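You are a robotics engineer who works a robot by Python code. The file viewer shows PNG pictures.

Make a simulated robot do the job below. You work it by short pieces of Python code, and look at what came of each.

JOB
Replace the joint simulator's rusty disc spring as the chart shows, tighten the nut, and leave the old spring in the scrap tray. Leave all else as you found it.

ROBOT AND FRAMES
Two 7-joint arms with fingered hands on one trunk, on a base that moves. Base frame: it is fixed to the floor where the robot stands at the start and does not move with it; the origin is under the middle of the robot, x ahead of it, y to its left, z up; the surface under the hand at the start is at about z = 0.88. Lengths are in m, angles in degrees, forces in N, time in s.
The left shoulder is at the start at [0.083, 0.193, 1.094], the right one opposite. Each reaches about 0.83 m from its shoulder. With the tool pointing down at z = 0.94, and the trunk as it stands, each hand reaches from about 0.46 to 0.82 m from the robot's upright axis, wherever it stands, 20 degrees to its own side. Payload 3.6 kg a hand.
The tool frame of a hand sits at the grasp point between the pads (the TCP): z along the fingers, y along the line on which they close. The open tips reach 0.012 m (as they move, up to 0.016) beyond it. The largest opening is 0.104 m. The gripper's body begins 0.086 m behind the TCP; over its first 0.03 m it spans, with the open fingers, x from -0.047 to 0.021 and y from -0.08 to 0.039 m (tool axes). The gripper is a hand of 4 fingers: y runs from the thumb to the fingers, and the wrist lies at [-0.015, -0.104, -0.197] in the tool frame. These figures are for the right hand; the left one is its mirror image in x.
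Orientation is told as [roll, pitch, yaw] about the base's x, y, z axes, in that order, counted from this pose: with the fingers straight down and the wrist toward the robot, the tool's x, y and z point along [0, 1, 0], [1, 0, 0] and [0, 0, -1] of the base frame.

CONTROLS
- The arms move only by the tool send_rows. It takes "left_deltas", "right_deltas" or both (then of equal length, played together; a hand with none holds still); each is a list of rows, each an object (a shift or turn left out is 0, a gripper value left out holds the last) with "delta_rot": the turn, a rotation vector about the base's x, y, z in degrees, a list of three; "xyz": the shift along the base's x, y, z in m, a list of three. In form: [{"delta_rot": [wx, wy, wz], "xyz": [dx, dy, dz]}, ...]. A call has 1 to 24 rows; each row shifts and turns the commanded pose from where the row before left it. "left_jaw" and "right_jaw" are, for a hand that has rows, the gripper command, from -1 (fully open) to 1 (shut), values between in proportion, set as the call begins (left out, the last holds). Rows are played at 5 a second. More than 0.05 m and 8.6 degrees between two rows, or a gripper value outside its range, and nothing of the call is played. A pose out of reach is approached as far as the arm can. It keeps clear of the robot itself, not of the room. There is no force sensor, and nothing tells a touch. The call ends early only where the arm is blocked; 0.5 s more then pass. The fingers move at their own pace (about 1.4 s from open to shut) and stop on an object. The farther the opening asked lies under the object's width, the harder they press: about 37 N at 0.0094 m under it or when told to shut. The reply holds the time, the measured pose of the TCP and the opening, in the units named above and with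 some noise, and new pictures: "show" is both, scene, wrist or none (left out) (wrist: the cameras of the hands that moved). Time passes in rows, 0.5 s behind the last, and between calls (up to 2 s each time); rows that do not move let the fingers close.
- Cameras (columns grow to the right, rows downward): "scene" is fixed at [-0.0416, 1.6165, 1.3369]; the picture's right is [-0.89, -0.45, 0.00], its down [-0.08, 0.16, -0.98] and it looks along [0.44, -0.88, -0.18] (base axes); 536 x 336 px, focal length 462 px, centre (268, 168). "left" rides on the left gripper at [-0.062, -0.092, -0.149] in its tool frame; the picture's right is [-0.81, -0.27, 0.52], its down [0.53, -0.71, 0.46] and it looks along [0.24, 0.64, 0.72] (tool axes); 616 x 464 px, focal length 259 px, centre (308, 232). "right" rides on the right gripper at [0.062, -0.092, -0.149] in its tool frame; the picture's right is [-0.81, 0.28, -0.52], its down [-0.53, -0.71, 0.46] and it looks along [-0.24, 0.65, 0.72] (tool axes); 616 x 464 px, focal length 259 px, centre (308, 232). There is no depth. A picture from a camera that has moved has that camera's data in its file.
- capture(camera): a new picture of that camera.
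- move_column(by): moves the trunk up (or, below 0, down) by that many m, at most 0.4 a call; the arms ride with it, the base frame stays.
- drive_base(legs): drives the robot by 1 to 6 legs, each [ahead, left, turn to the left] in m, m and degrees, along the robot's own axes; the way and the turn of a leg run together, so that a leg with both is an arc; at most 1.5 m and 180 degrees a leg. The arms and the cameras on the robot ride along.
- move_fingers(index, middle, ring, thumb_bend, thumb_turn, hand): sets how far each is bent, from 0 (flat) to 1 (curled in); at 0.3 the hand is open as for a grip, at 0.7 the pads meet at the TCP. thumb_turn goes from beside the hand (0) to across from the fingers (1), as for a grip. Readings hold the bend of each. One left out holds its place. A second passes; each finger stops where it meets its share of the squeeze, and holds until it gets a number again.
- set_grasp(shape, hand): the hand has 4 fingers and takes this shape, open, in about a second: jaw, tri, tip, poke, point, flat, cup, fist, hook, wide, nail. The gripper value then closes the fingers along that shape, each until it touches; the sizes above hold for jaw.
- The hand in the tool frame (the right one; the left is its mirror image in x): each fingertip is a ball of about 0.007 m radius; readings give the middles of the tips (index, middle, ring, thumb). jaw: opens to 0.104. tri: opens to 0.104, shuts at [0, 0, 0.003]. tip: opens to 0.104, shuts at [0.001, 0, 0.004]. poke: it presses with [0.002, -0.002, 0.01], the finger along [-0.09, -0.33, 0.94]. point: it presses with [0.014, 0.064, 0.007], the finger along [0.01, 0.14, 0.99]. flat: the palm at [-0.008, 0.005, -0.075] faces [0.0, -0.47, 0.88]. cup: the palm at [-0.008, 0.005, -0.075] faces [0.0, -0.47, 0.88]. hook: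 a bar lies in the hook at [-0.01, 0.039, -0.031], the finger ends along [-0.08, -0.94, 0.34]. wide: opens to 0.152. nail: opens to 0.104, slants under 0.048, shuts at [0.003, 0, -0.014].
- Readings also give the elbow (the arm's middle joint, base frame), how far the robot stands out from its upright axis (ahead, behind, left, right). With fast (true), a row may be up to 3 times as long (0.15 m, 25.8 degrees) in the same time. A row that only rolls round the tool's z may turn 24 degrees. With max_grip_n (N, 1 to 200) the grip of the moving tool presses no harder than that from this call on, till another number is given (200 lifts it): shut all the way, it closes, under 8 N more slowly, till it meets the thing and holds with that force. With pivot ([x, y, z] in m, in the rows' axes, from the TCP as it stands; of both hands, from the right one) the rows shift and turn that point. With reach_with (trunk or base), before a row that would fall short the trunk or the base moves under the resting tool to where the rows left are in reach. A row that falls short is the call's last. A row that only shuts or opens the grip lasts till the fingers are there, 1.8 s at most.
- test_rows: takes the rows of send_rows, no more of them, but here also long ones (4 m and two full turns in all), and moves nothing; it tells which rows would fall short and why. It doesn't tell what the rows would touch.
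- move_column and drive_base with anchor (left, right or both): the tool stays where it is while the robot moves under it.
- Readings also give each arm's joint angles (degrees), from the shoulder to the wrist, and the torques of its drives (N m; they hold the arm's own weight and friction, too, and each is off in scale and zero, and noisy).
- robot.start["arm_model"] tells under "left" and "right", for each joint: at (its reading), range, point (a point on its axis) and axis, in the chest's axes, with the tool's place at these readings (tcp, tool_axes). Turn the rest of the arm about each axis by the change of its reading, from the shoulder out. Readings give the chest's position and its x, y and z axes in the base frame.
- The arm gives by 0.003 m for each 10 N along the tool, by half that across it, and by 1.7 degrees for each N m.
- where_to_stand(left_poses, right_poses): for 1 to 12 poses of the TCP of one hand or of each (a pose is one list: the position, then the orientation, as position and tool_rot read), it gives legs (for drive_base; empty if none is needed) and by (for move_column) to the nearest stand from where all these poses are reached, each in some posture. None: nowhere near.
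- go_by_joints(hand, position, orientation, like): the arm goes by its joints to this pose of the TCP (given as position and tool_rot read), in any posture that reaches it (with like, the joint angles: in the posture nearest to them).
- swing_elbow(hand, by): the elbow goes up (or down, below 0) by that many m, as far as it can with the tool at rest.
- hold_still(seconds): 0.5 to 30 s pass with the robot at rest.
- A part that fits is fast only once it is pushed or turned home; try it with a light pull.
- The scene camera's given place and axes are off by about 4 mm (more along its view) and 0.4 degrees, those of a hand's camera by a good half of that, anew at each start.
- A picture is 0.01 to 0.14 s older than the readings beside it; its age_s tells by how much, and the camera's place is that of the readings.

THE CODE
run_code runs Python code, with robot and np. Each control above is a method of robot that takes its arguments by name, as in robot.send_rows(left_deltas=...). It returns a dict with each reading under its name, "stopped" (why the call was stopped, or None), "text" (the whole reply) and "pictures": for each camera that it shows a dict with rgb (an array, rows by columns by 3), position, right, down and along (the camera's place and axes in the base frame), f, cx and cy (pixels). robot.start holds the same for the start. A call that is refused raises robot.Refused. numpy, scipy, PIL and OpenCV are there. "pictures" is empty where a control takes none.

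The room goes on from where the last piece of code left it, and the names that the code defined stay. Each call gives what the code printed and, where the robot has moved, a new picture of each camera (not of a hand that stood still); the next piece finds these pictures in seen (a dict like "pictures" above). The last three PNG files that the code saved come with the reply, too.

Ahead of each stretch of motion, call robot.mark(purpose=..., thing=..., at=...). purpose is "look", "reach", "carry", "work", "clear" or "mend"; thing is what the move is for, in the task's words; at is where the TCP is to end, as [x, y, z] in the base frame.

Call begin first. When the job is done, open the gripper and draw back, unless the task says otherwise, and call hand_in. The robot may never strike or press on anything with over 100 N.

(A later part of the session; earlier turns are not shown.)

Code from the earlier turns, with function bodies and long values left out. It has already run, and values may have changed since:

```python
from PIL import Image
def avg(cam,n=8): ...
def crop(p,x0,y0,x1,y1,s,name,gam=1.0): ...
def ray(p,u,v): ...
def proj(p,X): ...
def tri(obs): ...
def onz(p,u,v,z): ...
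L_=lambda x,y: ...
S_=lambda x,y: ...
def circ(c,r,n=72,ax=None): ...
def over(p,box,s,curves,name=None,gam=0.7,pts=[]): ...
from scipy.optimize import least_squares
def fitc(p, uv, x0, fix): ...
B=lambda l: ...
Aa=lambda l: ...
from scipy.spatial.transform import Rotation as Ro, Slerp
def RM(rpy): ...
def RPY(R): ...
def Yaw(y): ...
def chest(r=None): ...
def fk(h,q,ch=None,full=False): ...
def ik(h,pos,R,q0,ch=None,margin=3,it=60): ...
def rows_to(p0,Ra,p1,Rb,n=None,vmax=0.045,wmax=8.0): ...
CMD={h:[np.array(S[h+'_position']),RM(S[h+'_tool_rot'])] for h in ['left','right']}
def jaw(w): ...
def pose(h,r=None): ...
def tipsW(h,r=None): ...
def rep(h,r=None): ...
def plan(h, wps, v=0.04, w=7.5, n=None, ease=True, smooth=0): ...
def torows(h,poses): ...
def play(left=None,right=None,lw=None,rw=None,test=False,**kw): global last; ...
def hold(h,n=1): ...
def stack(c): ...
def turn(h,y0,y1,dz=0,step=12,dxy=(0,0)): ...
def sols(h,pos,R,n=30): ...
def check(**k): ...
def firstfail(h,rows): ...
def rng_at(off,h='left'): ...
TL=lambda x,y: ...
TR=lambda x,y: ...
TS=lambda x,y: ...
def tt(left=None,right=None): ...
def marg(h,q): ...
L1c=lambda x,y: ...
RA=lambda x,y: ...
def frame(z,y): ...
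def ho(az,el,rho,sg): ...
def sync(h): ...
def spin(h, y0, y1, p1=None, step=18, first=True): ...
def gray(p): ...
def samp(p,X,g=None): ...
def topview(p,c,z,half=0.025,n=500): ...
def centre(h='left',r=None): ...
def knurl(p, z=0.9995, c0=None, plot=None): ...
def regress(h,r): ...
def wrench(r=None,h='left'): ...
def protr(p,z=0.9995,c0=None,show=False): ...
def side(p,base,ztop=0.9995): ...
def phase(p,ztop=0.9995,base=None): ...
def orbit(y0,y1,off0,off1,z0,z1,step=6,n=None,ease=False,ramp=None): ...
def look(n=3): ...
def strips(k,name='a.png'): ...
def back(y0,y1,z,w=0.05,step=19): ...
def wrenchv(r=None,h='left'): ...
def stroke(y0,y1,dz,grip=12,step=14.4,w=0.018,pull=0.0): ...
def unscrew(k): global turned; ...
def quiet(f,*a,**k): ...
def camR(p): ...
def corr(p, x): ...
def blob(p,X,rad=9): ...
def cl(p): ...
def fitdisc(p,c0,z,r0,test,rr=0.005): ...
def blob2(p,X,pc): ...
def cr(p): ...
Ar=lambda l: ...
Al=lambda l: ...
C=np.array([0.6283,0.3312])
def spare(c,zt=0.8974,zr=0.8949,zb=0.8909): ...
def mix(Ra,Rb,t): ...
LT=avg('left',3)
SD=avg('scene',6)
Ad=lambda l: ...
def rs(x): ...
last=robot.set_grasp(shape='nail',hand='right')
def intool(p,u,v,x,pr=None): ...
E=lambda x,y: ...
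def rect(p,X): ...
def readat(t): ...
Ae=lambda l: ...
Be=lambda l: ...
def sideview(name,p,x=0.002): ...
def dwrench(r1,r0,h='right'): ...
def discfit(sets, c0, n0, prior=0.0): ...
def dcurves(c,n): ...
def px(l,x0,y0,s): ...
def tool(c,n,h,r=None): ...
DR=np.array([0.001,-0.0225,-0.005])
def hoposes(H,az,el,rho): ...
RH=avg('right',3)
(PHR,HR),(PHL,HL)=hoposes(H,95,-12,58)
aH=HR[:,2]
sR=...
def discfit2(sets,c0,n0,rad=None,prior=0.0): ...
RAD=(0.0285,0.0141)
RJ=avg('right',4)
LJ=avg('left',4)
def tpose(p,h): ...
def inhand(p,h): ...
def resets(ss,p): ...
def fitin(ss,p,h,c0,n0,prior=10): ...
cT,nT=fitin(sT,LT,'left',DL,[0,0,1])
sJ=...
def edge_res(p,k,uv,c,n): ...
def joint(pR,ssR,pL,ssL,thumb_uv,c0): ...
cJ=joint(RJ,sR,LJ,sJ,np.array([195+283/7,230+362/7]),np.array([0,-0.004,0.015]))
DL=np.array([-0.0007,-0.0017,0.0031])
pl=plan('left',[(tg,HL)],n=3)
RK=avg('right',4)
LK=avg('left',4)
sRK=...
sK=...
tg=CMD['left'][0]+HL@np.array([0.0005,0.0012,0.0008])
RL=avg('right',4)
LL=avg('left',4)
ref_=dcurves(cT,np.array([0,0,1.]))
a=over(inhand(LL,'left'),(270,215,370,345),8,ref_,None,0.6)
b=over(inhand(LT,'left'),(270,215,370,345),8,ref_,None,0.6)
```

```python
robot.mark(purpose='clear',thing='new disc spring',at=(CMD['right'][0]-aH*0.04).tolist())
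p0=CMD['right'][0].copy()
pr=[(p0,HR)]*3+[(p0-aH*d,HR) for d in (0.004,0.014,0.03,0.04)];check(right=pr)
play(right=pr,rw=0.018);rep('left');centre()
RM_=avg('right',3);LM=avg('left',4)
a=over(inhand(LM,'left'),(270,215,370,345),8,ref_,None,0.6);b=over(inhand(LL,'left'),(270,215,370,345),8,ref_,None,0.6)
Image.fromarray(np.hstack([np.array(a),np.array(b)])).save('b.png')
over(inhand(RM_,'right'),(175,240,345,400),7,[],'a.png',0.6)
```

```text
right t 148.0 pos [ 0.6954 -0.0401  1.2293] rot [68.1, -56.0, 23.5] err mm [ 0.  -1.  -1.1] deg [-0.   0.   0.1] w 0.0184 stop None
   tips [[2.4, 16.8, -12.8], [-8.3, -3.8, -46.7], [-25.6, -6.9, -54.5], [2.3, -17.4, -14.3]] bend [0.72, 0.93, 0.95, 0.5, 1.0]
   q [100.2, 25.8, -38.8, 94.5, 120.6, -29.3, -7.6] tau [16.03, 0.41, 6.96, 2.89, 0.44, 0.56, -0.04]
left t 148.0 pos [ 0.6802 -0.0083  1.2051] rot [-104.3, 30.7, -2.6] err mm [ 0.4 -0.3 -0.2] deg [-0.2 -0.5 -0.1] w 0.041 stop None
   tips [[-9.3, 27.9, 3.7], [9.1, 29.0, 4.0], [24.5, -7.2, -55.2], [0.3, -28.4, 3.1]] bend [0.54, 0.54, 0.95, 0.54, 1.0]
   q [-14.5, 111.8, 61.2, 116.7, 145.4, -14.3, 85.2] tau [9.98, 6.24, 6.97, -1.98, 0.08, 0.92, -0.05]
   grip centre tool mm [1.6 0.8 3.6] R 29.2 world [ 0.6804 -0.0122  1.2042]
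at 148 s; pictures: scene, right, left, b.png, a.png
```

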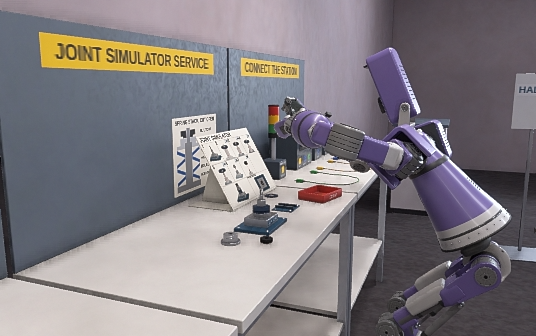

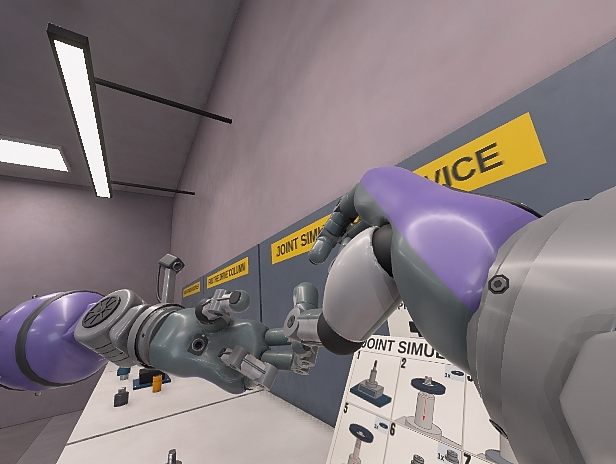

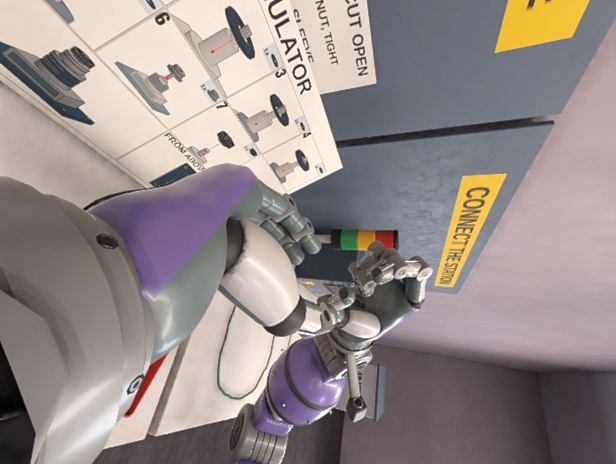

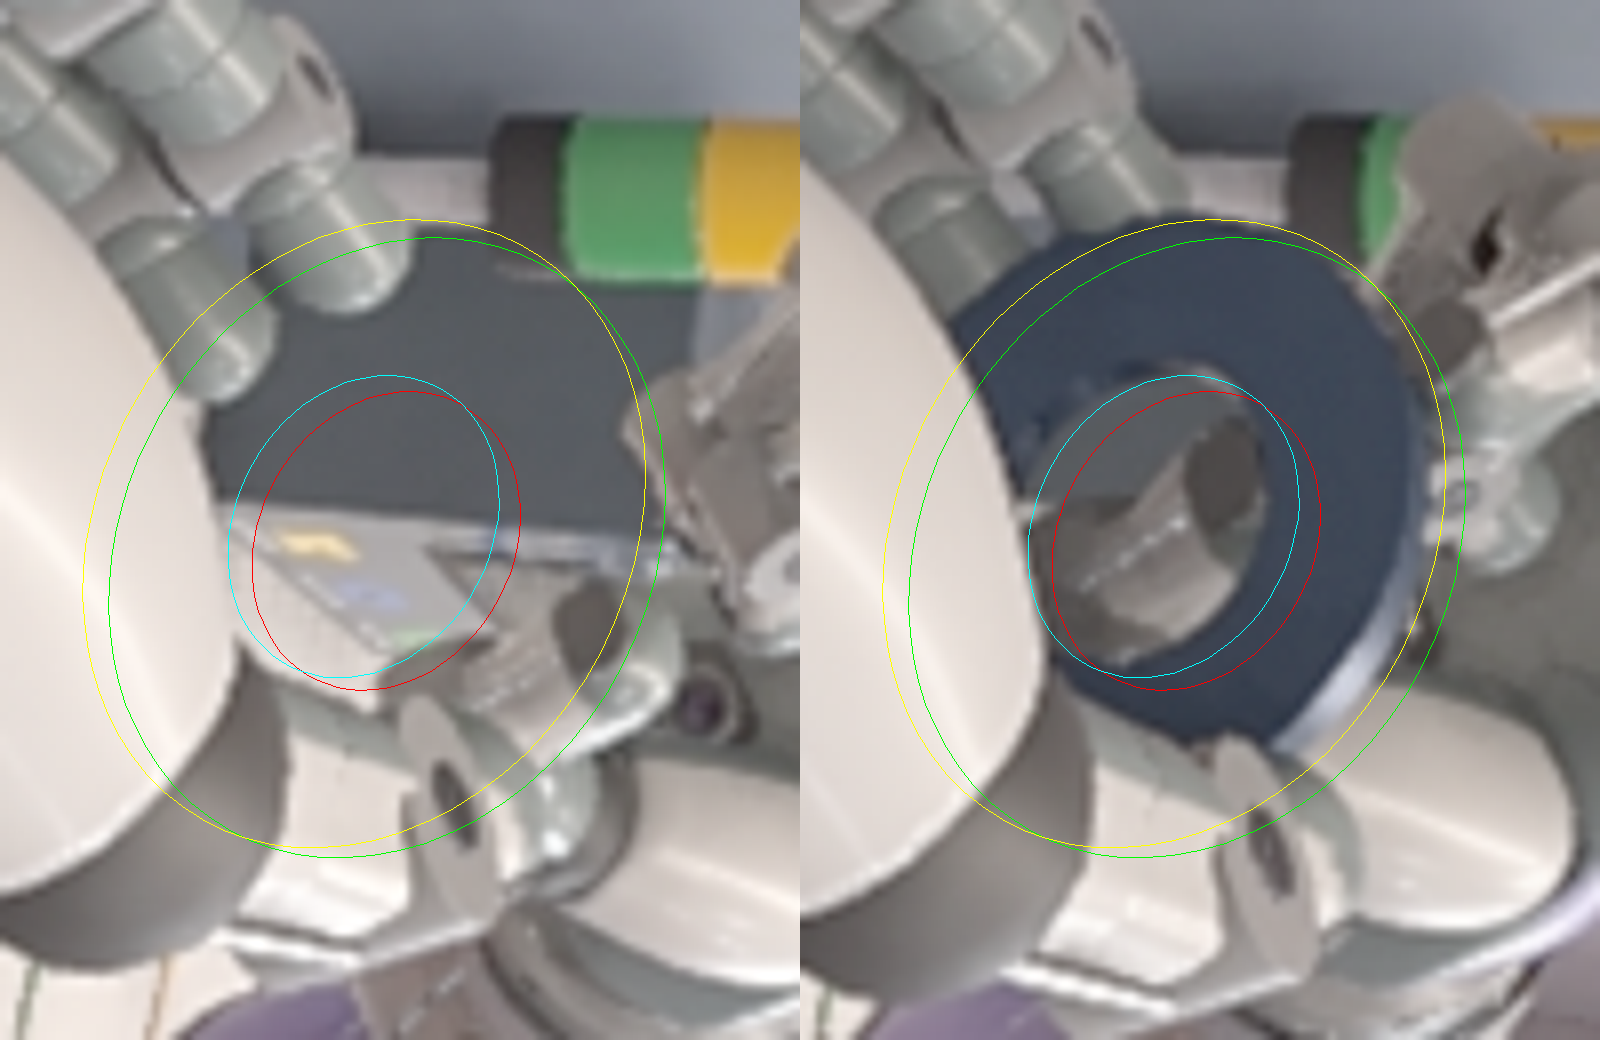

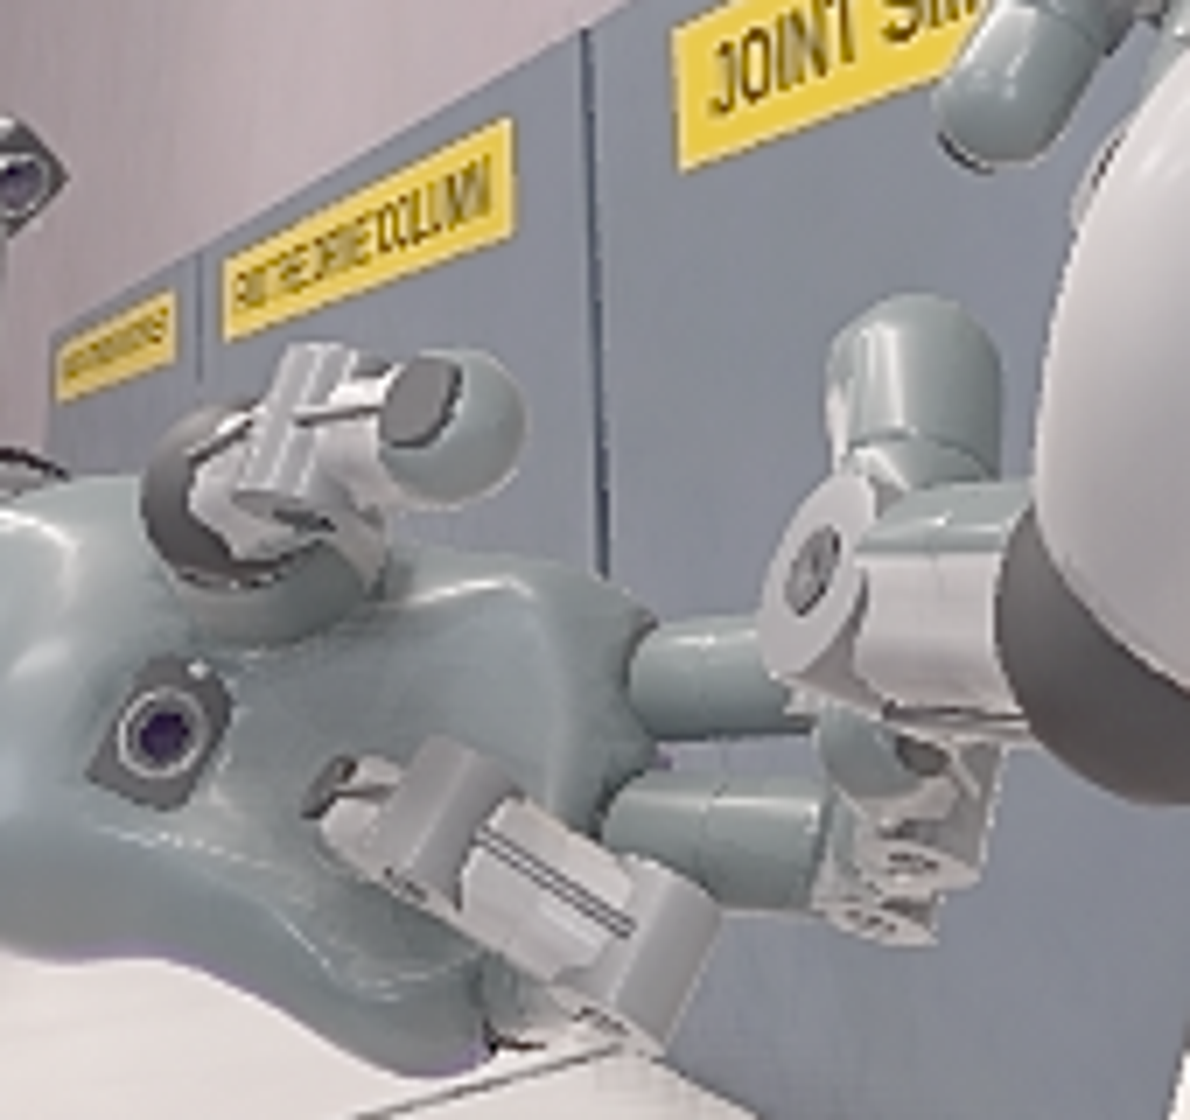

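```python
SD2=avg('scene',8);crop(SD2,250,178,310,215,22,'a.png',0.6)
X0=onz(SD2,272,195.5,0.883);print(X0,proj(cl(LM),X0),proj(cr(RM_),X0))
d=np.abs(SD2['rgb'].astype(int)-SD['rgb'].astype(int)).sum(2);Image.fromarray(np.clip(d*2,0,255).astype(np.uint8)).resize((1072,672)).save('b.png')
```

```text
[ 0.7791 -0.049   0.883 ] [131.9074 209.3941] [524.0219 983.7944]
at 148 s; pictures: a.png, b.png
```

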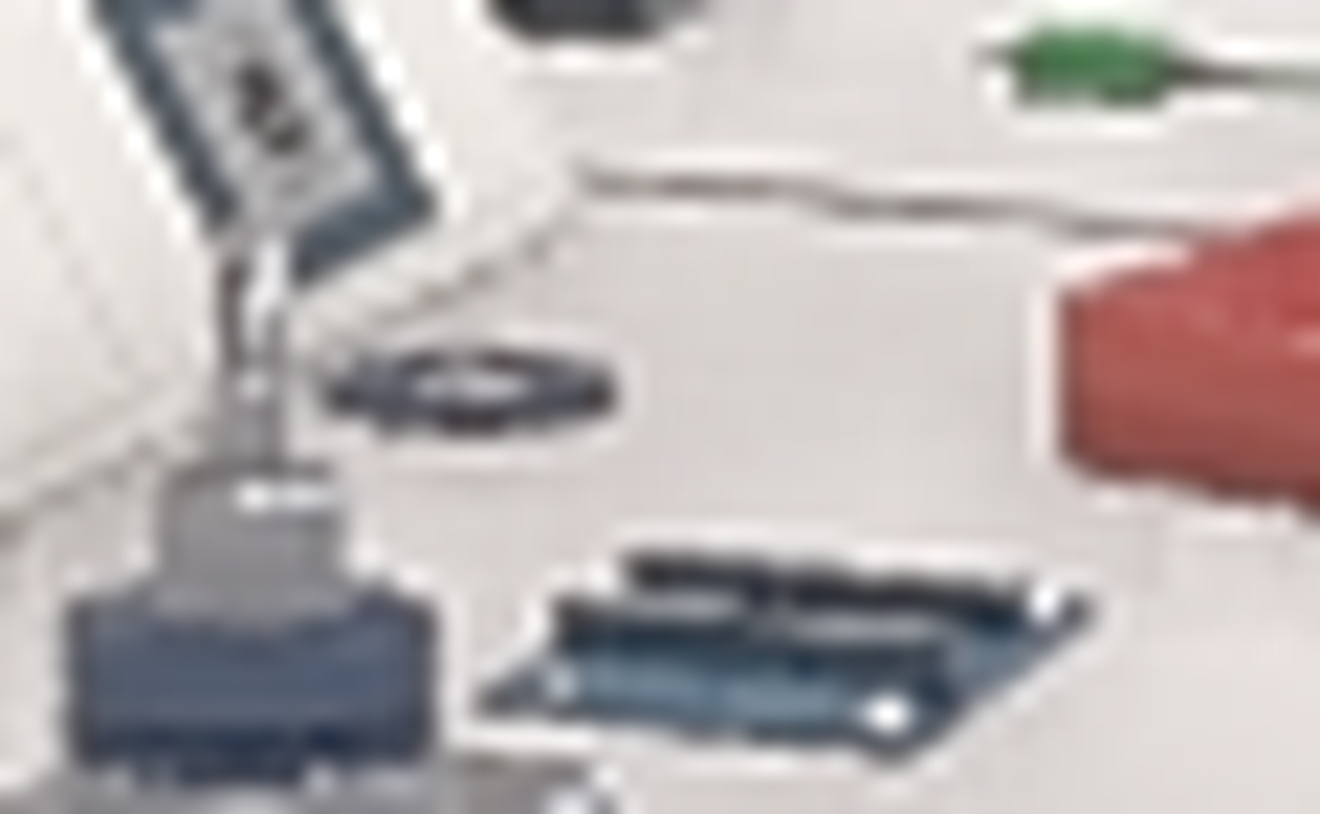

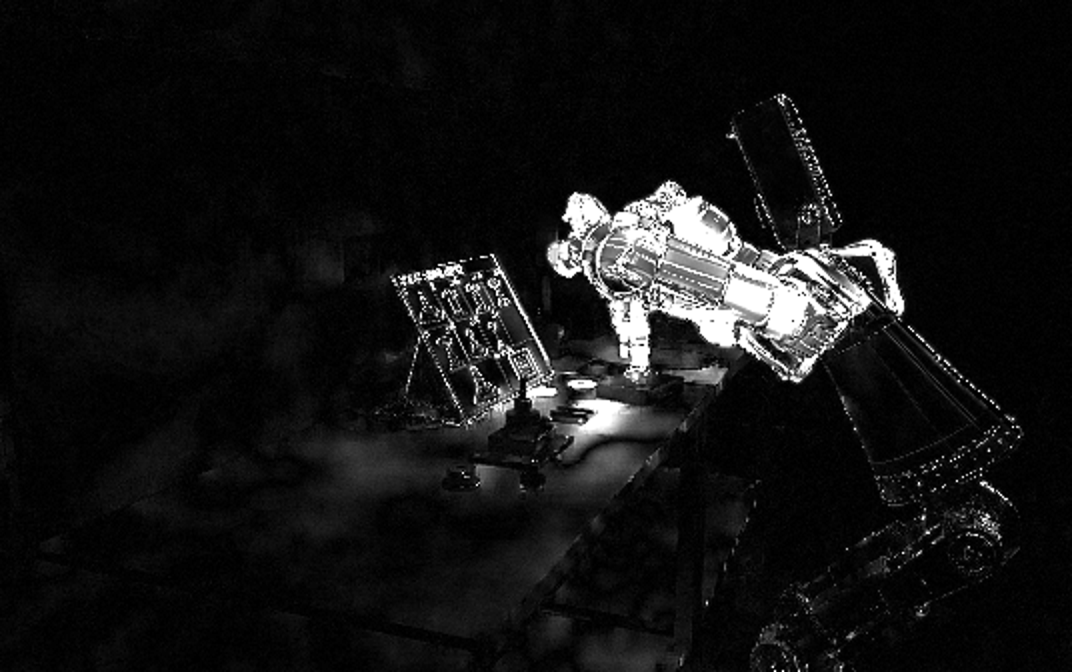

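```python
robot.mark(purpose='mend',thing='new disc spring',at=[0.745,-0.075,0.96])
pl=plan('left',[([0.65,0.08,1.14],mix(HL,Yaw(-50),0.45)),([0.63,0.13,1.02],Yaw(-45))],v=0.035,w=8,smooth=1)
pr=plan('right',[([0.70,-0.10,1.15],mix(HR,Yaw(60),0.5)),([0.735,-0.085,1.02],Yaw(60)),([0.745,-0.075,0.97],Yaw(60))],n=len(pl)+2,smooth=1);print(len(pl));check(left=pl,right=pr)
play(left=pl,right=pr,lw=0.075,rw=0.02,show='both');print(last['right_elbow'])
RN_=avg('right',4);LN_=avg('left',4)
for p,nm in ((cr(RN_),'a.png'),(cl(LN_),'b.png')):
    u,v=proj(p,X0).astype(int);print(u,v);over(p,(u-50,v-50,u+50,v+50),10,[],nm,0.55)
```

```text
17
left t 152.2 pos [0.6284 0.1299 1.0195] rot [-0.2, 0.0, -45.4] err mm [-1.6 -0.1 -0.5] deg [-0.1  0.1 -0.4] w 0.0763 stop None
   tips [[-8.6, 45.0, 4.3], [9.0, 43.8, 4.6], [24.5, -7.2, -55.2], [-0.6, -44.6, 2.9]] bend [0.41, 0.41, 0.95, 0.41, 0.99]
   q [-24.0, 107.4, 75.2, 113.4, 108.5, -64.7, -4.4] tau [9.83, 5.65, 6.75, -1.72, 0.06, 0.67, 0.06]
right t 152.2 pos [ 0.7456 -0.0749  0.9703] rot [0.0, 0.0, 59.8] err mm [0.6 0.1 0.3] deg [ 0.   0.  -0.2] w 0.0187 stop None
   tips [[1.9, 17.6, -13.3], [-8.3, -3.8, -46.7], [-25.6, -6.9, -54.5], [3.2, -18.3, -14.8]] bend [0.72, 0.93, 0.95, 0.5, 1.0]
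   q [122.9, 22.9, -75.8, 80.5, 89.3, -66.9, -2.8] tau [17.61, 0.14, 8.35, 1.38, 0.09, 0.66, 0.05]
[0.5302, -0.3934, 1.0985]
288 283
321 184
at 152 s; pictures: scene, right, left, a.png, b.png
```

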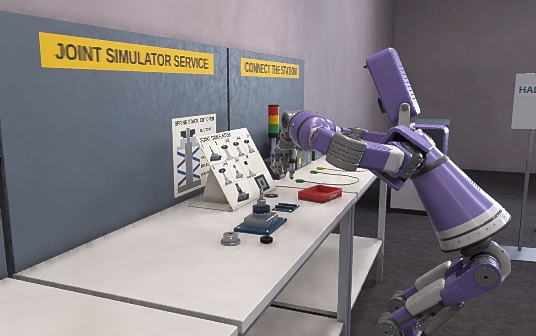

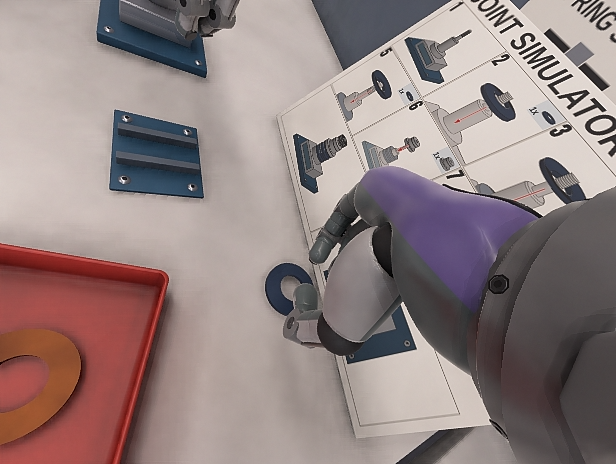

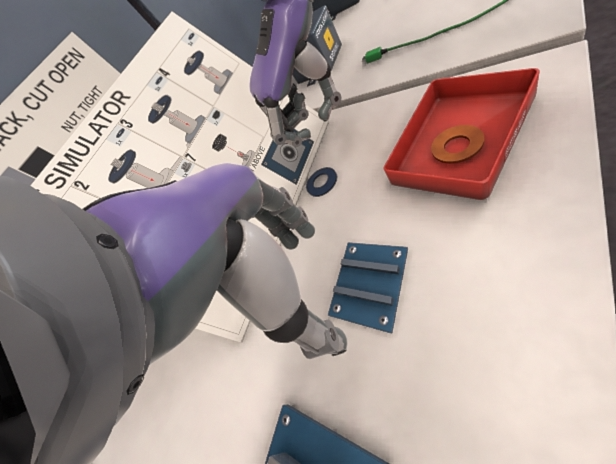

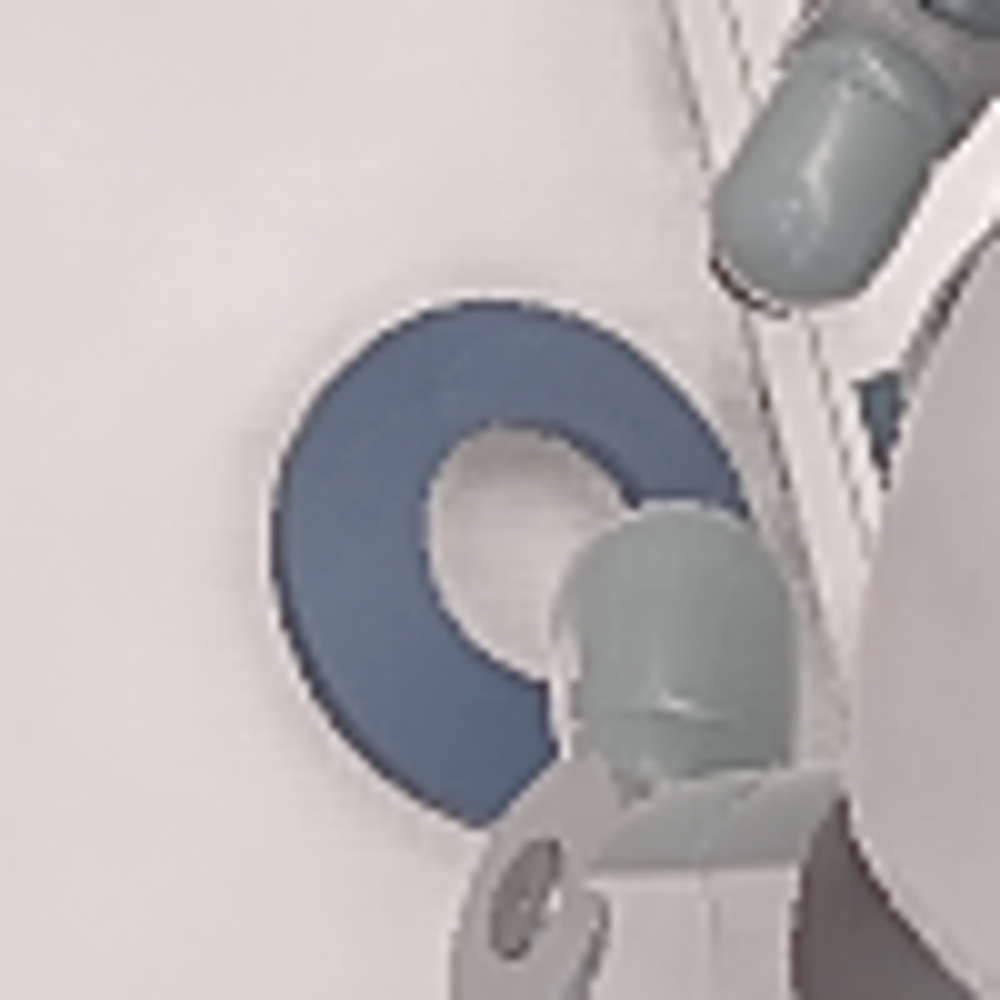

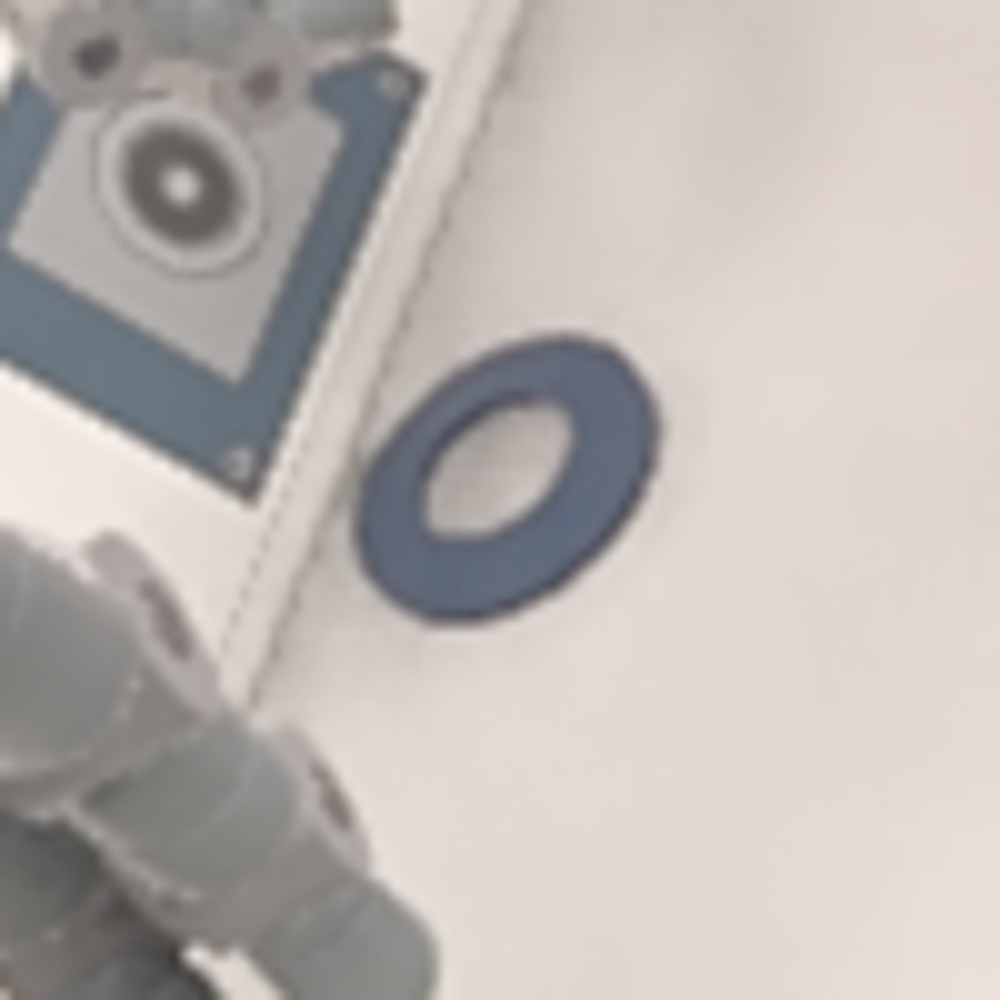

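```python
sN=[(cr(RN_),'hole',px([(427,530),(445,460),(500,420),(570,432),(625,485),(445,610),(500,668)],238,233,10)),
(cr(RN_),'rimt',px([(320,400),(400,322),(490,298),(590,320),(690,410),(745,500)],238,233,10)),
(cr(RN_),'rimb',px([(272,550),(295,665),(365,765),(460,822)],238,233,10)),
(cl(LN_),'hole',px([(418,490),(445,430),(510,390),(560,395),(575,440),(535,510),(470,542),(432,528)],271,134,10)),
(cl(LN_),'rimt',px([(380,450),(450,378),(550,332),(620,350)],271,134,10)),
(cl(LN_),'rimb',px([(360,555),(420,620),(500,620),(590,555),(655,460)],271,134,10))]
for sg in (1,-1):
    ss=sN if sg>0 else [(p,{'hole':'holeb','rimt':'rimb','rimb':'rimt'}[k],uv) for p,k,uv in sN]
    c,n=discfit2(ss,X0,[0,0,sg],rad=RAD,prior=100);print(sg,c,n)
c,n=discfit2(sN,X0,[0,0,1],rad=RAD,prior=100);D3=c[:2].copy()
print('chart foot',onz(cr(RN_),276,120,0.879),onz(cr(RN_),356,438,0.879),onz(cr(RN_),312,262,0.879),onz(cl(LN_),241,342,0.879))
print('chart top left',tri([(cr(RH),324,76),(SD2,196.3,136.7)]))
# left hand: palm up at the hand-over, palm down at the post
def Lpose(az,pitch,up):
    z=np.array([np.cos(np.radians(az))*np.cos(np.radians(pitch)),np.sin(np.radians(az))*np.cos(np.radians(pitch)),-np.sin(np.radians(pitch))]);return frame(z,[0,0,up])
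q=np.array(last['left_joint angles'])
for az in (-90,-70,-50):
  for Hh in ((0.69,0.05,1.0),(0.69,0.05,1.08)):
    q1,e=ik('left',np.array(Hh),Lpose(az,-11,-1),q);print('palm up',az,Hh,np.round(q1),round(e,3),np.round(fk('left',q1,full=True)[2][3],2))
for az in (-60,-30,0,30):
  for pt in (15,25):
    R_=Lpose(az,pt,1);ss=sols('left',np.r_[C,0.985]-R_[:,2]*0.025,R_,16);ss.sort(key=lambda q:-marg('left',q))
    print('palm down',az,pt,[(np.round(q).astype(int).tolist(),np.round(fk('left',q,full=True)[2][3],2).tolist()) for q in ss[:2]],np.round(fk('left',ss[0],full=True)[2][5],2) if ss else '')
```

```text
fit rms 0.51 radii 0.0286 0.014
1 [ 0.7816 -0.0547  0.8814] [-0.0002 -0.0006  1.    ]
   fit rms 0.86 radii 0.0286 0.014
-1 [ 0.7818 -0.0547  0.8834] [-0.0009  0.0004 -1.    ]
   fit rms 0.51 radii 0.0286 0.014
chart foot [0.8    0.2168 0.879 ] [ 0.8297 -0.1969  0.879 ] [ 0.8175 -0.0215  0.879 ] [0.8047 0.2229 0.879 ]
chart top left (array([0.9481, 0.2346, 1.1446]), [[0.5, -1.4], [0.0, 0.7]])
palm up -90 (0.69, 0.05, 1.0) [-47. 118.  71.  87. 161. -64.  91.] 0.0 [0.4  0.35 1.11]
palm up -90 (0.69, 0.05, 1.08) [-38. 118.  73.  86. 161. -69. 101.] 0.0 [0.4  0.35 1.14]
palm up -70 (0.69, 0.05, 1.0) [-36. 108.  59. 107. 156. -37. 105.] 0.0 [0.35 0.38 1.12]
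palm up -70 (0.69, 0.05, 1.08) [-24. 109.  60. 106. 152. -43. 118.] 0.0 [0.34 0.38 1.15]
palm up -50 (0.69, 0.05, 1.0) [-15. 107.  37. 125. 114. -10. 157.] 0.0 [0.33 0.38 1.15]
palm up -50 (0.69, 0.05, 1.08) [-13. 104.  51. 124. 112. -25. 167.] 0.0 [0.32 0.39 1.15]
palm down -60 15 [([50, 72, -17, 54, 7, 93, 81], [0.29, 0.38, 1.0]), ([54, 75, -28, 53, 14, 94, 77], [0.29, 0.39, 1.01])] [0.52 0.55 0.94]
palm down -60 25 [([102, 84, -89, 58, 21, 92, 72], [0.29, 0.4, 1.07]), ([51, 57, 21, 58, 144, -96, -77], [0.31, 0.36, 0.95])] [0.52 0.55 0.98]
palm down -30 15 [([26, 35, 48, 95, -46, 62, 106], [0.22, 0.28, 0.85]), ([-3, 56, 40, 95, 2, 50, 71], [0.16, 0.36, 0.95])] [0.43 0.46 0.94]
palm down -30 25 [([115, 107, -105, 98, 37, 51, 48], [0.16, 0.4, 1.09]), ([43, 28, 58, 98, 105, -81, -54], [0.29, 0.26, 0.83])] [0.42 0.47 0.98]
palm down 0 15 [([13, 22, 46, 124, 111, -23, -66], [0.15, 0.23, 0.82]), ([78, 108, -89, 124, 97, 67, -17], [0.18, 0.4, 1.14])] [0.39 0.35 0.94]
palm down 0 25 [([-16, 47, 49, 128, 109, 4, -45], [0.1, 0.33, 0.95]), ([44, 119, -62, 128, 108, 70, -12], [0.22, 0.37, 1.22])] [0.38 0.35 0.98]
palm down 30 15 [([53, 95, -61, 138, -53, -95, 120], [0.25, 0.4, 1.1]), ([122, 95, -127, 138, 125, 90, -63], [0.23, 0.4, 1.08])] [0.41 0.22 0.94]
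palm down 30 25 []
at 152 s; pictures: none, as the robot has not moved
```

```python
import inspect, time
print(CMD)
from PIL import Image
for c in ['scene','left','right']:
    r=robot.capture(camera=c)
    Image.fromarray(r['pictures'][c]['rgb']).resize((r['pictures'][c]['rgb'].shape[1]*2,r['pictures'][c]['rgb'].shape[0]*2),Image.LANCZOS).save(f'now_{c}.png')
print(r['text'])
```

```text
{'left': [array([0.63, 0.13, 1.02]), array([[ 0.7071,  0.7071, -0.    ],
       [ 0.7071, -0.7071, -0.    ],
       [-0.    , -0.    , -1.    ]])], 'right': [array([ 0.745, -0.075,  0.97 ]), array([[-0.866,  0.5  ,  0.   ],
       [ 0.5  ,  0.866,  0.   ],
       [ 0.   ,  0.   , -1.   ]])]}
taken
at 152 s; pictures: now_scene.png, now_left.png, now_right.png
```

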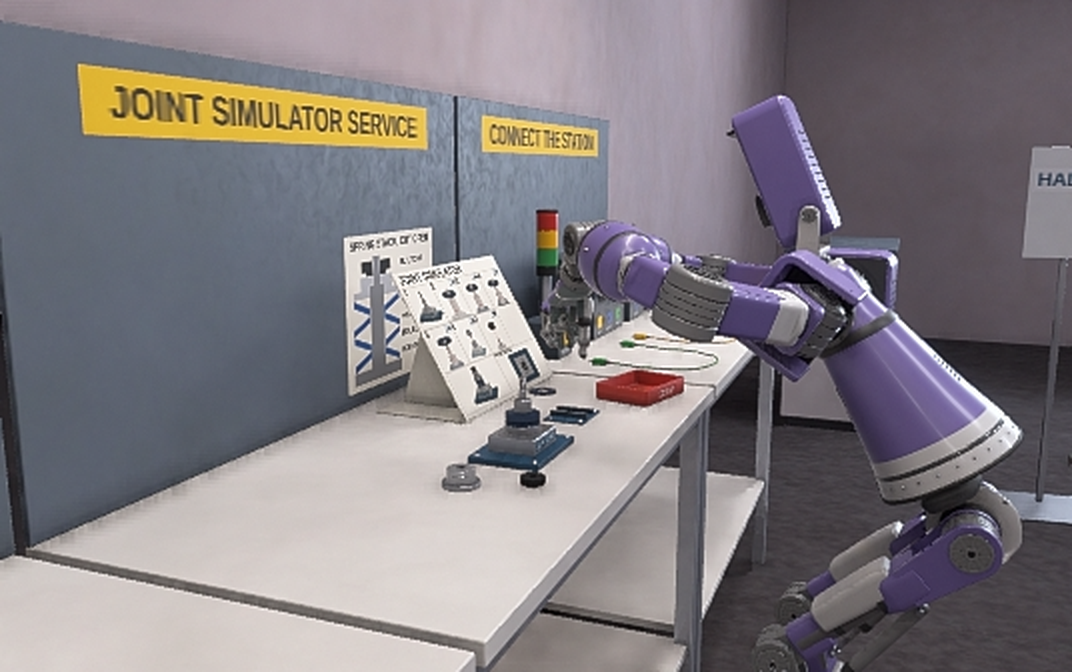

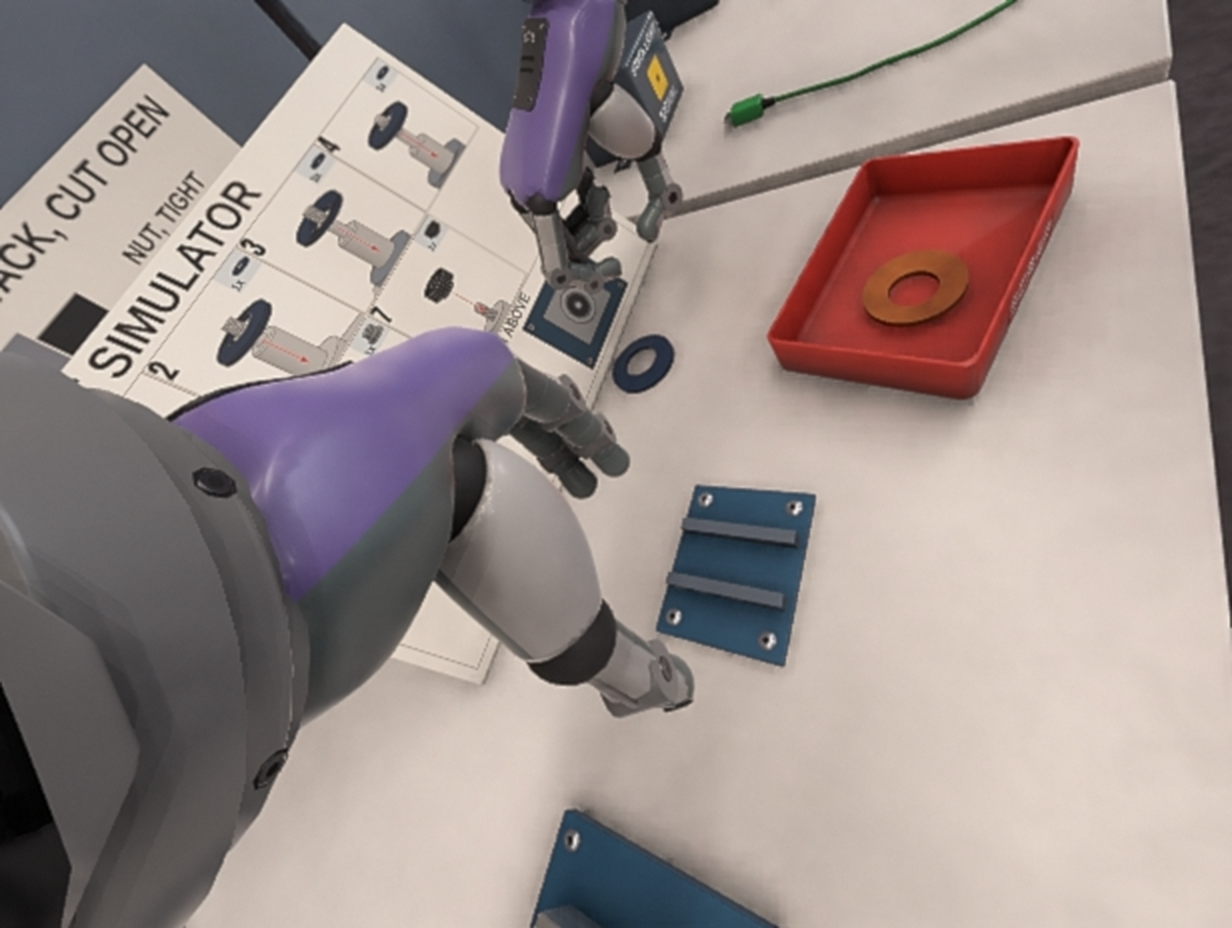

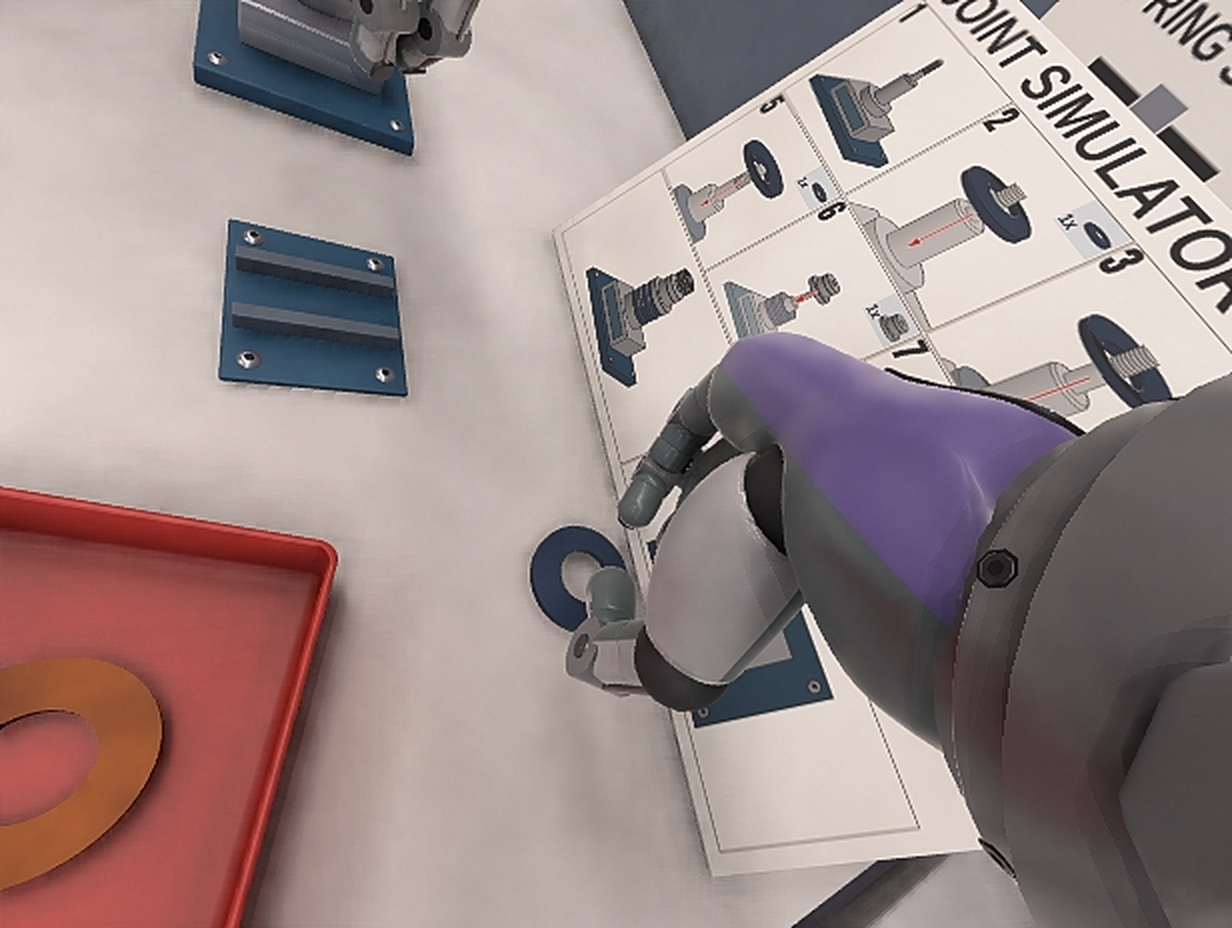

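```python
qL0=np.array(last['left_joint angles']);qR0=np.array(last['right_joint angles'])
p,R,ps,axs=fk('left',qL0,None,True)
print('axes in tool',[np.round(R.T@a,2) for a in axs[4:]],[np.round(R.T@(o-p),3) for o in ps[3:]],'shoulder',ps[0],ps[1])
def follow(h,q,wps,ch=None,step=8):
    # continuous IK along straight/slerp segments; returns list of q and worst error
    p0,R0=fk(h,q,ch);qs=[];err=0
    for p1,R1 in wps:
        p1=np.array(p1,float)
        n=int(max(1,np.ceil(np.linalg.norm(p1-p0)/0.04),np.ceil(np.degrees(Ro.from_matrix(R1@R0.T).magnitude())/step)))
        sl=Slerp([0,1],Ro.from_matrix([R0,R1]))
        for i in range(1,n+1):
            q,e=ik(h,p0+(p1-p0)*i/n,sl(i/n).as_matrix(),q,ch,it=25);qs.append(q);err=max(err,e)
        p0,R0=p1,R1
    return qs,err
for yaw in (0,10,20,30,40):
    R=Yaw(yaw);P=np.r_[D3,0.8735]-0.0213*R[:,1]-0.0025*R[:,0]
    qs,e=follow('right',qR0,[(P+[0,0,0.03],R),(P,R)])
    print(yaw,np.round(P,4),np.round(qs[-1]),round(e,4),tt(right=[(P+[0,0,0.03],R),(P,R)])[:2])
for az in (-70,-50,-30,-10,10,30,50):
    R=Lpose(az,11,-1);P=np.r_[C,0.963]-0.025*R[:,2]
    S=sols('left',P,R,20)
    S=sorted(S,key=lambda q:-marg('left',q))
    print(az,len(S))
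    for q in S[:3]: print('    ',np.round(q),round(marg('left',q)),'elbow',np.round(fk('left',q,None,True)[2][3],2))
```

```text
axes in tool [array([-0.07, -0.98,  0.2 ]), array([-1.  ,  0.06, -0.05]), array([ 0. , -0.6, -0.8])] [array([-0.033, -0.382, -0.132]), array([ 0.001, -0.296, -0.158]), array([ 0.015, -0.104, -0.197]), array([ 0.015, -0.071, -0.153])] shoulder [0.2313 0.0219 1.0926] [0.2314 0.0899 1.0926]
0 [ 0.7603 -0.0572  0.8735] [121.  13. -91.  85.  52. -78.  77.] 0 ['every row is in reach']
10 [ 0.761  -0.0609  0.8735] [120.  16. -90.  87.  54. -72.  66.] 0 ['every row is in reach']
20 [ 0.7624 -0.0644  0.8735] [119.  19. -89.  87.  57. -66.  54.] 0 ['every row is in reach']
30 [ 0.7644 -0.0676  0.8735] [118.  21. -87.  86.  62. -61.  40.] 0 ['every row is in reach']
40 [ 0.7669 -0.0704  0.8735] [117.  22. -85.  83.  70. -58.  24.] 0 ['every row is in reach']
-70 17
     [ 10. 100.  12.  69. -34.  83. -94.] 32 elbow [0.28 0.4  1.14]
     [ -3.  96.  32.  69. -42.  87. -90.] 28 elbow [0.28 0.4  1.12]
     [-25.  94.  58.  69. 134. -89.  92.] 26 elbow [0.28 0.4  1.1 ]
-50 16
     [114. 100. -80.  91. -51.  70. -65.] 45 elbow [0.21 0.4  1.1 ]
     [ 73. 104. -50.  91. -40.  64. -72.] 43 elbow [0.21 0.4  1.15]
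     [128. 100. -91.  91. 126. -72. 117.] 38 elbow [0.21 0.4  1.09]
-30 16
     [ 85. 112. -62. 110. 129. -44. 135.] 34 elbow [0.17 0.39 1.16]
     [ 98. 110. -70. 110. -57.  49. -40.] 34 elbow [0.16 0.39 1.14]
     [135. 109. -96. 110. -70.  60. -33.] 34 elbow [0.16 0.4  1.07]
-10 15
     [ 70. 121. -54. 125. -76.  25.   0.] 19 elbow [0.16 0.37 1.21]
     [108. 112. -77. 125. -89.  45.   5.] 19 elbow [0.14 0.39 1.12]
     [-35.  68.  78. 125. -95.  60.   4.] 19 elbow [0.15 0.39 1.05]
10 12
     [  35.   43.   36.  136.   49. -106. -162.] 8 elbow [0.26 0.32 0.88]
     [   0.   66.   50.  136.   60.  -80. -144.] 8 elbow [0.19 0.38 0.99]
     [161. -12. 117. 136. -63. -69.  59.] 8 elbow [0.49 0.05 1.27]
30 15
     [ 146.   94. -109.  139.   52.  -83. -104.] 5 elbow [0.24 0.4  1.09]
     [  38.   60.   15.  139.   41. -106. -125.] 5 elbow [0.27 0.37 0.95]
     [ -60.   86.   96.  139.   52.  -82. -103.] 5 elbow [0.24 0.4  1.1 ]
50 13
     [-36. 102.  71. 133.  53. -98. -77.] 11 elbow [0.32 0.39 1.12]
     [ 13. 135.   5. 133.  64. -63. -56.] 11 elbow [0.34 0.31 1.29]
     [ 155.   76. -122.  133. -126.   96.  104.] 11 elbow [0.32 0.39 1.13]
at 152 s; pictures: scene
```

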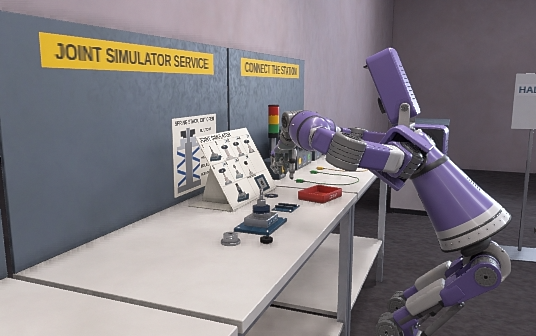

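```python
c11,s11=np.cos(np.radians(11)),np.sin(np.radians(11))
def leftfor(c,n,u,rp=0.0215):
    y=n*c11+u*s11;z=-u*c11+n*s11;R=frame(z,y)
    return c+rp*u+0.0012*n-0.0037*R[:,2],R
def ringR(P,R):  # index-in-hole
    return P+0.0217*R[:,1]-0.006*R[:,2]+0.002*R[:,0],-R[:,2]
# points on the left hand (tool frame) with radii, for clearance
HL=np.array([[0,-0.045,-0.03,0.018],[0,-0.06,-0.09,0.03],[-0.062,-0.092,-0.149,0.035],[0.015,-0.104,-0.197,0.055],[0.015,0.04,-0.06,0.025],[0.015,-0.03,-0.12,0.05]])
def clear(h,q,ch=None):
    p,R,ps,axs=fk(h,q,ch,True);H=HL.copy()
    if h=='right':H[:,0]*=-1
    X=np.vstack([p+H[:,:3]@R.T]+[ps[3]+(ps[5]-ps[3])*t for t in (0,0.33,0.66)]);r=np.r_[H[:,3],0.065,0.06,0.055]
    tab=(X[:,2]-r-0.88).min()
    d=np.hypot(X[:,0]-C[0],X[:,1]-C[1])-0.03;dz=np.maximum(X[:,2]-1.005,0)
    post=(np.hypot(np.maximum(d,0),dz)-r).min()
    xf=0.816-0.066*X[:,1];ch_=((xf-X[:,0])*0.9+(X[:,2]-0.88)*0.44-r).min()
    return tab,post,ch_
Rp=Yaw(20);Pp=np.r_[D3,0.8735]-0.0213*Rp[:,1]-0.0025*Rp[:,0]
qRp=follow('right',qR0,[(Pp,Rp)])[0][-1]
res=[]
for yaw in (-10,10,25,40):
  for tau in (30,45,60):
    for sig in (-25,0,25):
      for beta in (0,20):
        RR=Yaw(yaw)@Ro.from_rotvec([0,np.radians(tau),0]).as_matrix()@Ro.from_rotvec([np.radians(sig),0,0]).as_matrix()
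        c=np.array([0.68,0.0,1.0]);n=-RR[:,2]
        PR=c-0.0217*RR[:,1]+0.006*RR[:,2]-0.002*RR[:,0]
        u=RR[:,0]*np.cos(np.radians(beta))+RR[:,1]*np.sin(np.radians(beta))
        PL,RL=leftfor(c,n,u)
        qr,er=follow('right',qRp,[(PR,RR)],step=15);ql,el=follow('left',qL0,[(PL,RL)],step=15)
        if er==0 and el==0:
            res.append((yaw,tau,sig,beta,np.round(qr[-1]),np.round(ql[-1]),round(marg('right',qr[-1])),round(marg('left',ql[-1])),np.round(clear('left',ql[-1]),3),np.round(clear('right',qr[-1]),3),np.round(u,2)))
for r in res: print(*r)
```

```text
-10 60 0 0 [100.  29. -68. 125.  27. -66. 124.] [-62. 131. 101.  73. 161. -78. -81.] 19 3 [0.117 0.045 0.105] [0.045 0.294 0.152] [0.09 0.49 0.87]
-10 60 25 0 [104.  34. -65. 110.  74. -48.  89.] [-56. 120.  91.  92. 161. -51. -63.] 34 3 [0.119 0.055 0.148] [0.069 0.319 0.128] [0.09 0.49 0.87]
10 60 -25 0 [ 93.  28. -69. 127.   8. -65. 123.] [-60. 128.  98.  79. 161. -74. -93.] 17 3 [0.119 0.057 0.124] [0.012 0.291 0.156] [-0.09  0.49  0.87]
10 60 -25 20 [ 93.  28. -69. 127.   8. -65. 123.] [-58. 143.  97.  55. 161. -96. -81.] 17 3 [0.12  0.059 0.066] [0.012 0.291 0.156] [0.25 0.39 0.89]
10 60 0 0 [101.  35. -66. 116.  57. -44.  93.] [-59. 117.  94.  96. 161. -49. -76.] 28 3 [0.117 0.055 0.164] [0.056 0.316 0.134] [-0.09  0.49  0.87]
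10 60 25 0 [105.  28. -63.  92. 105. -56.  48.] [-51. 110.  86. 112. 144. -24. -42.] 51 15 [0.119 0.086 0.169] [0.071 0.326 0.113] [-0.09  0.49  0.87]
25 45 25 0 [115.  19. -66.  75. 109. -75.  34.] [-63. 103.  87. 125.  99.   7.   2.] 40 3 [0.103 0.086 0.18 ] [0.112 0.312 0.111] [-0.3   0.64  0.71]
25 60 -25 0 [ 92.  34. -64. 122.  28. -43. 105.] [-56. 118.  92.  96. 161. -52. -88.] 22 3 [0.119 0.063 0.167] [0.016 0.309 0.143] [-0.21  0.45  0.87]
25 60 -25 20 [ 92.  34. -64. 122.  28. -43. 105.] [-58. 131.  96.  75. 161. -74. -75.] 22 3 [0.12  0.055 0.113] [0.016 0.309 0.143] [0.14 0.44 0.89]
25 60 0 0 [102.  34. -65. 104.  90. -41.  56.] [-55. 110.  90. 111. 152. -27. -63.] 40 11 [0.117 0.082 0.185] [0.062 0.33  0.122] [-0.21  0.45  0.87]
25 60 25 0 [108.  21. -62.  74. 118. -70.  27.] [-39. 107.  72. 125.  70. -12.  37.] 44 19 [0.119 0.122 0.177] [0.081 0.315 0.105] [-0.21  0.45  0.87]
25 60 25 20 [108.  21. -62.  74. 118. -70.  27.] [-59. 108.  89. 111. 157. -20. -41.] 44 7 [0.114 0.06  0.149] [0.081 0.315 0.105] [0.03 0.67 0.74]
40 30 0 0 [117.  26. -71.  95.  91. -61.  37.] [-63. 105.  73. 122.  76.  36.   1.] 49 3 [0.044 0.08  0.183] [0.122 0.31  0.131] [-0.56  0.66  0.5 ]
40 30 25 0 [124.   9. -71.  62. 108. -88.  18.] [-63. 105.  72. 134. -61. -43. 156.] 27 3 [0.05  0.128 0.196] [0.122 0.295 0.115] [-0.56  0.66  0.5 ]
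40 45 0 0 [110.  28. -66.  92. 102. -57.  32.] [-62. 102.  85. 126.  76.  10.   7.] 51 4 [0.1   0.086 0.192] [0.095 0.317 0.122] [-0.45  0.54  0.71]
40 45 25 0 [118.  10. -67.  57. 117. -87.  13.] [-63. 103.  86. 137. -19. -30. 119.] 28 3 [0.103 0.137 0.193] [0.112 0.3   0.104] [-0.45  0.54  0.71]
40 45 25 20 [118.  10. -67.  57. 117. -87.  13.] [-63. 103.  81. 125.  96.  18.  17.] 28 3 [0.08  0.079 0.167] [0.112 0.3   0.104] [-0.26  0.79  0.56]
40 60 -25 0 [ 97.  37. -66. 112.  65. -28.  71.] [-54. 111.  90. 110. 150. -32. -74.] 32 12 [0.119 0.085 0.183] [0.041 0.325 0.13 ] [-0.32  0.38  0.87]
40 60 -25 20 [ 97.  37. -66. 112.  65. -28.  71.] [-54. 120.  90.  92. 161. -53. -70.] 32 3 [0.12  0.061 0.154] [0.041 0.325 0.13 ] [0.02 0.46 0.89]
40 60 0 0 [102.  28. -61.  88. 112. -54.  27.] [-39. 106.  71. 125.  92.  -8.   2.] 51 19 [0.117 0.117 0.192] [0.06  0.321 0.113] [-0.32  0.38  0.87]
40 60 0 20 [102.  28. -61.  88. 112. -54.  27.] [-58. 110.  90. 109. 158. -26. -53.] 51 6 [0.115 0.066 0.163] [0.06  0.321 0.113] [-0.04  0.58  0.81]
40 60 25 0 [113.  10. -63.  50. 125. -88.   8.] [-44. 107.  79. 136.  26. -34.  85.] 27 8 [0.119 0.151 0.186] [0.101 0.302 0.079] [-0.32  0.38  0.87]
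40 60 25 20 [113.  10. -63.  50. 125. -88.   8.] [-61. 104.  92. 126.  52.  -9.  66.] 27 5 [0.114 0.1   0.162] [0.101 0.302 0.079] [-0.15  0.66  0.74]
at 152 s; pictures: none, as the robot has not moved
```

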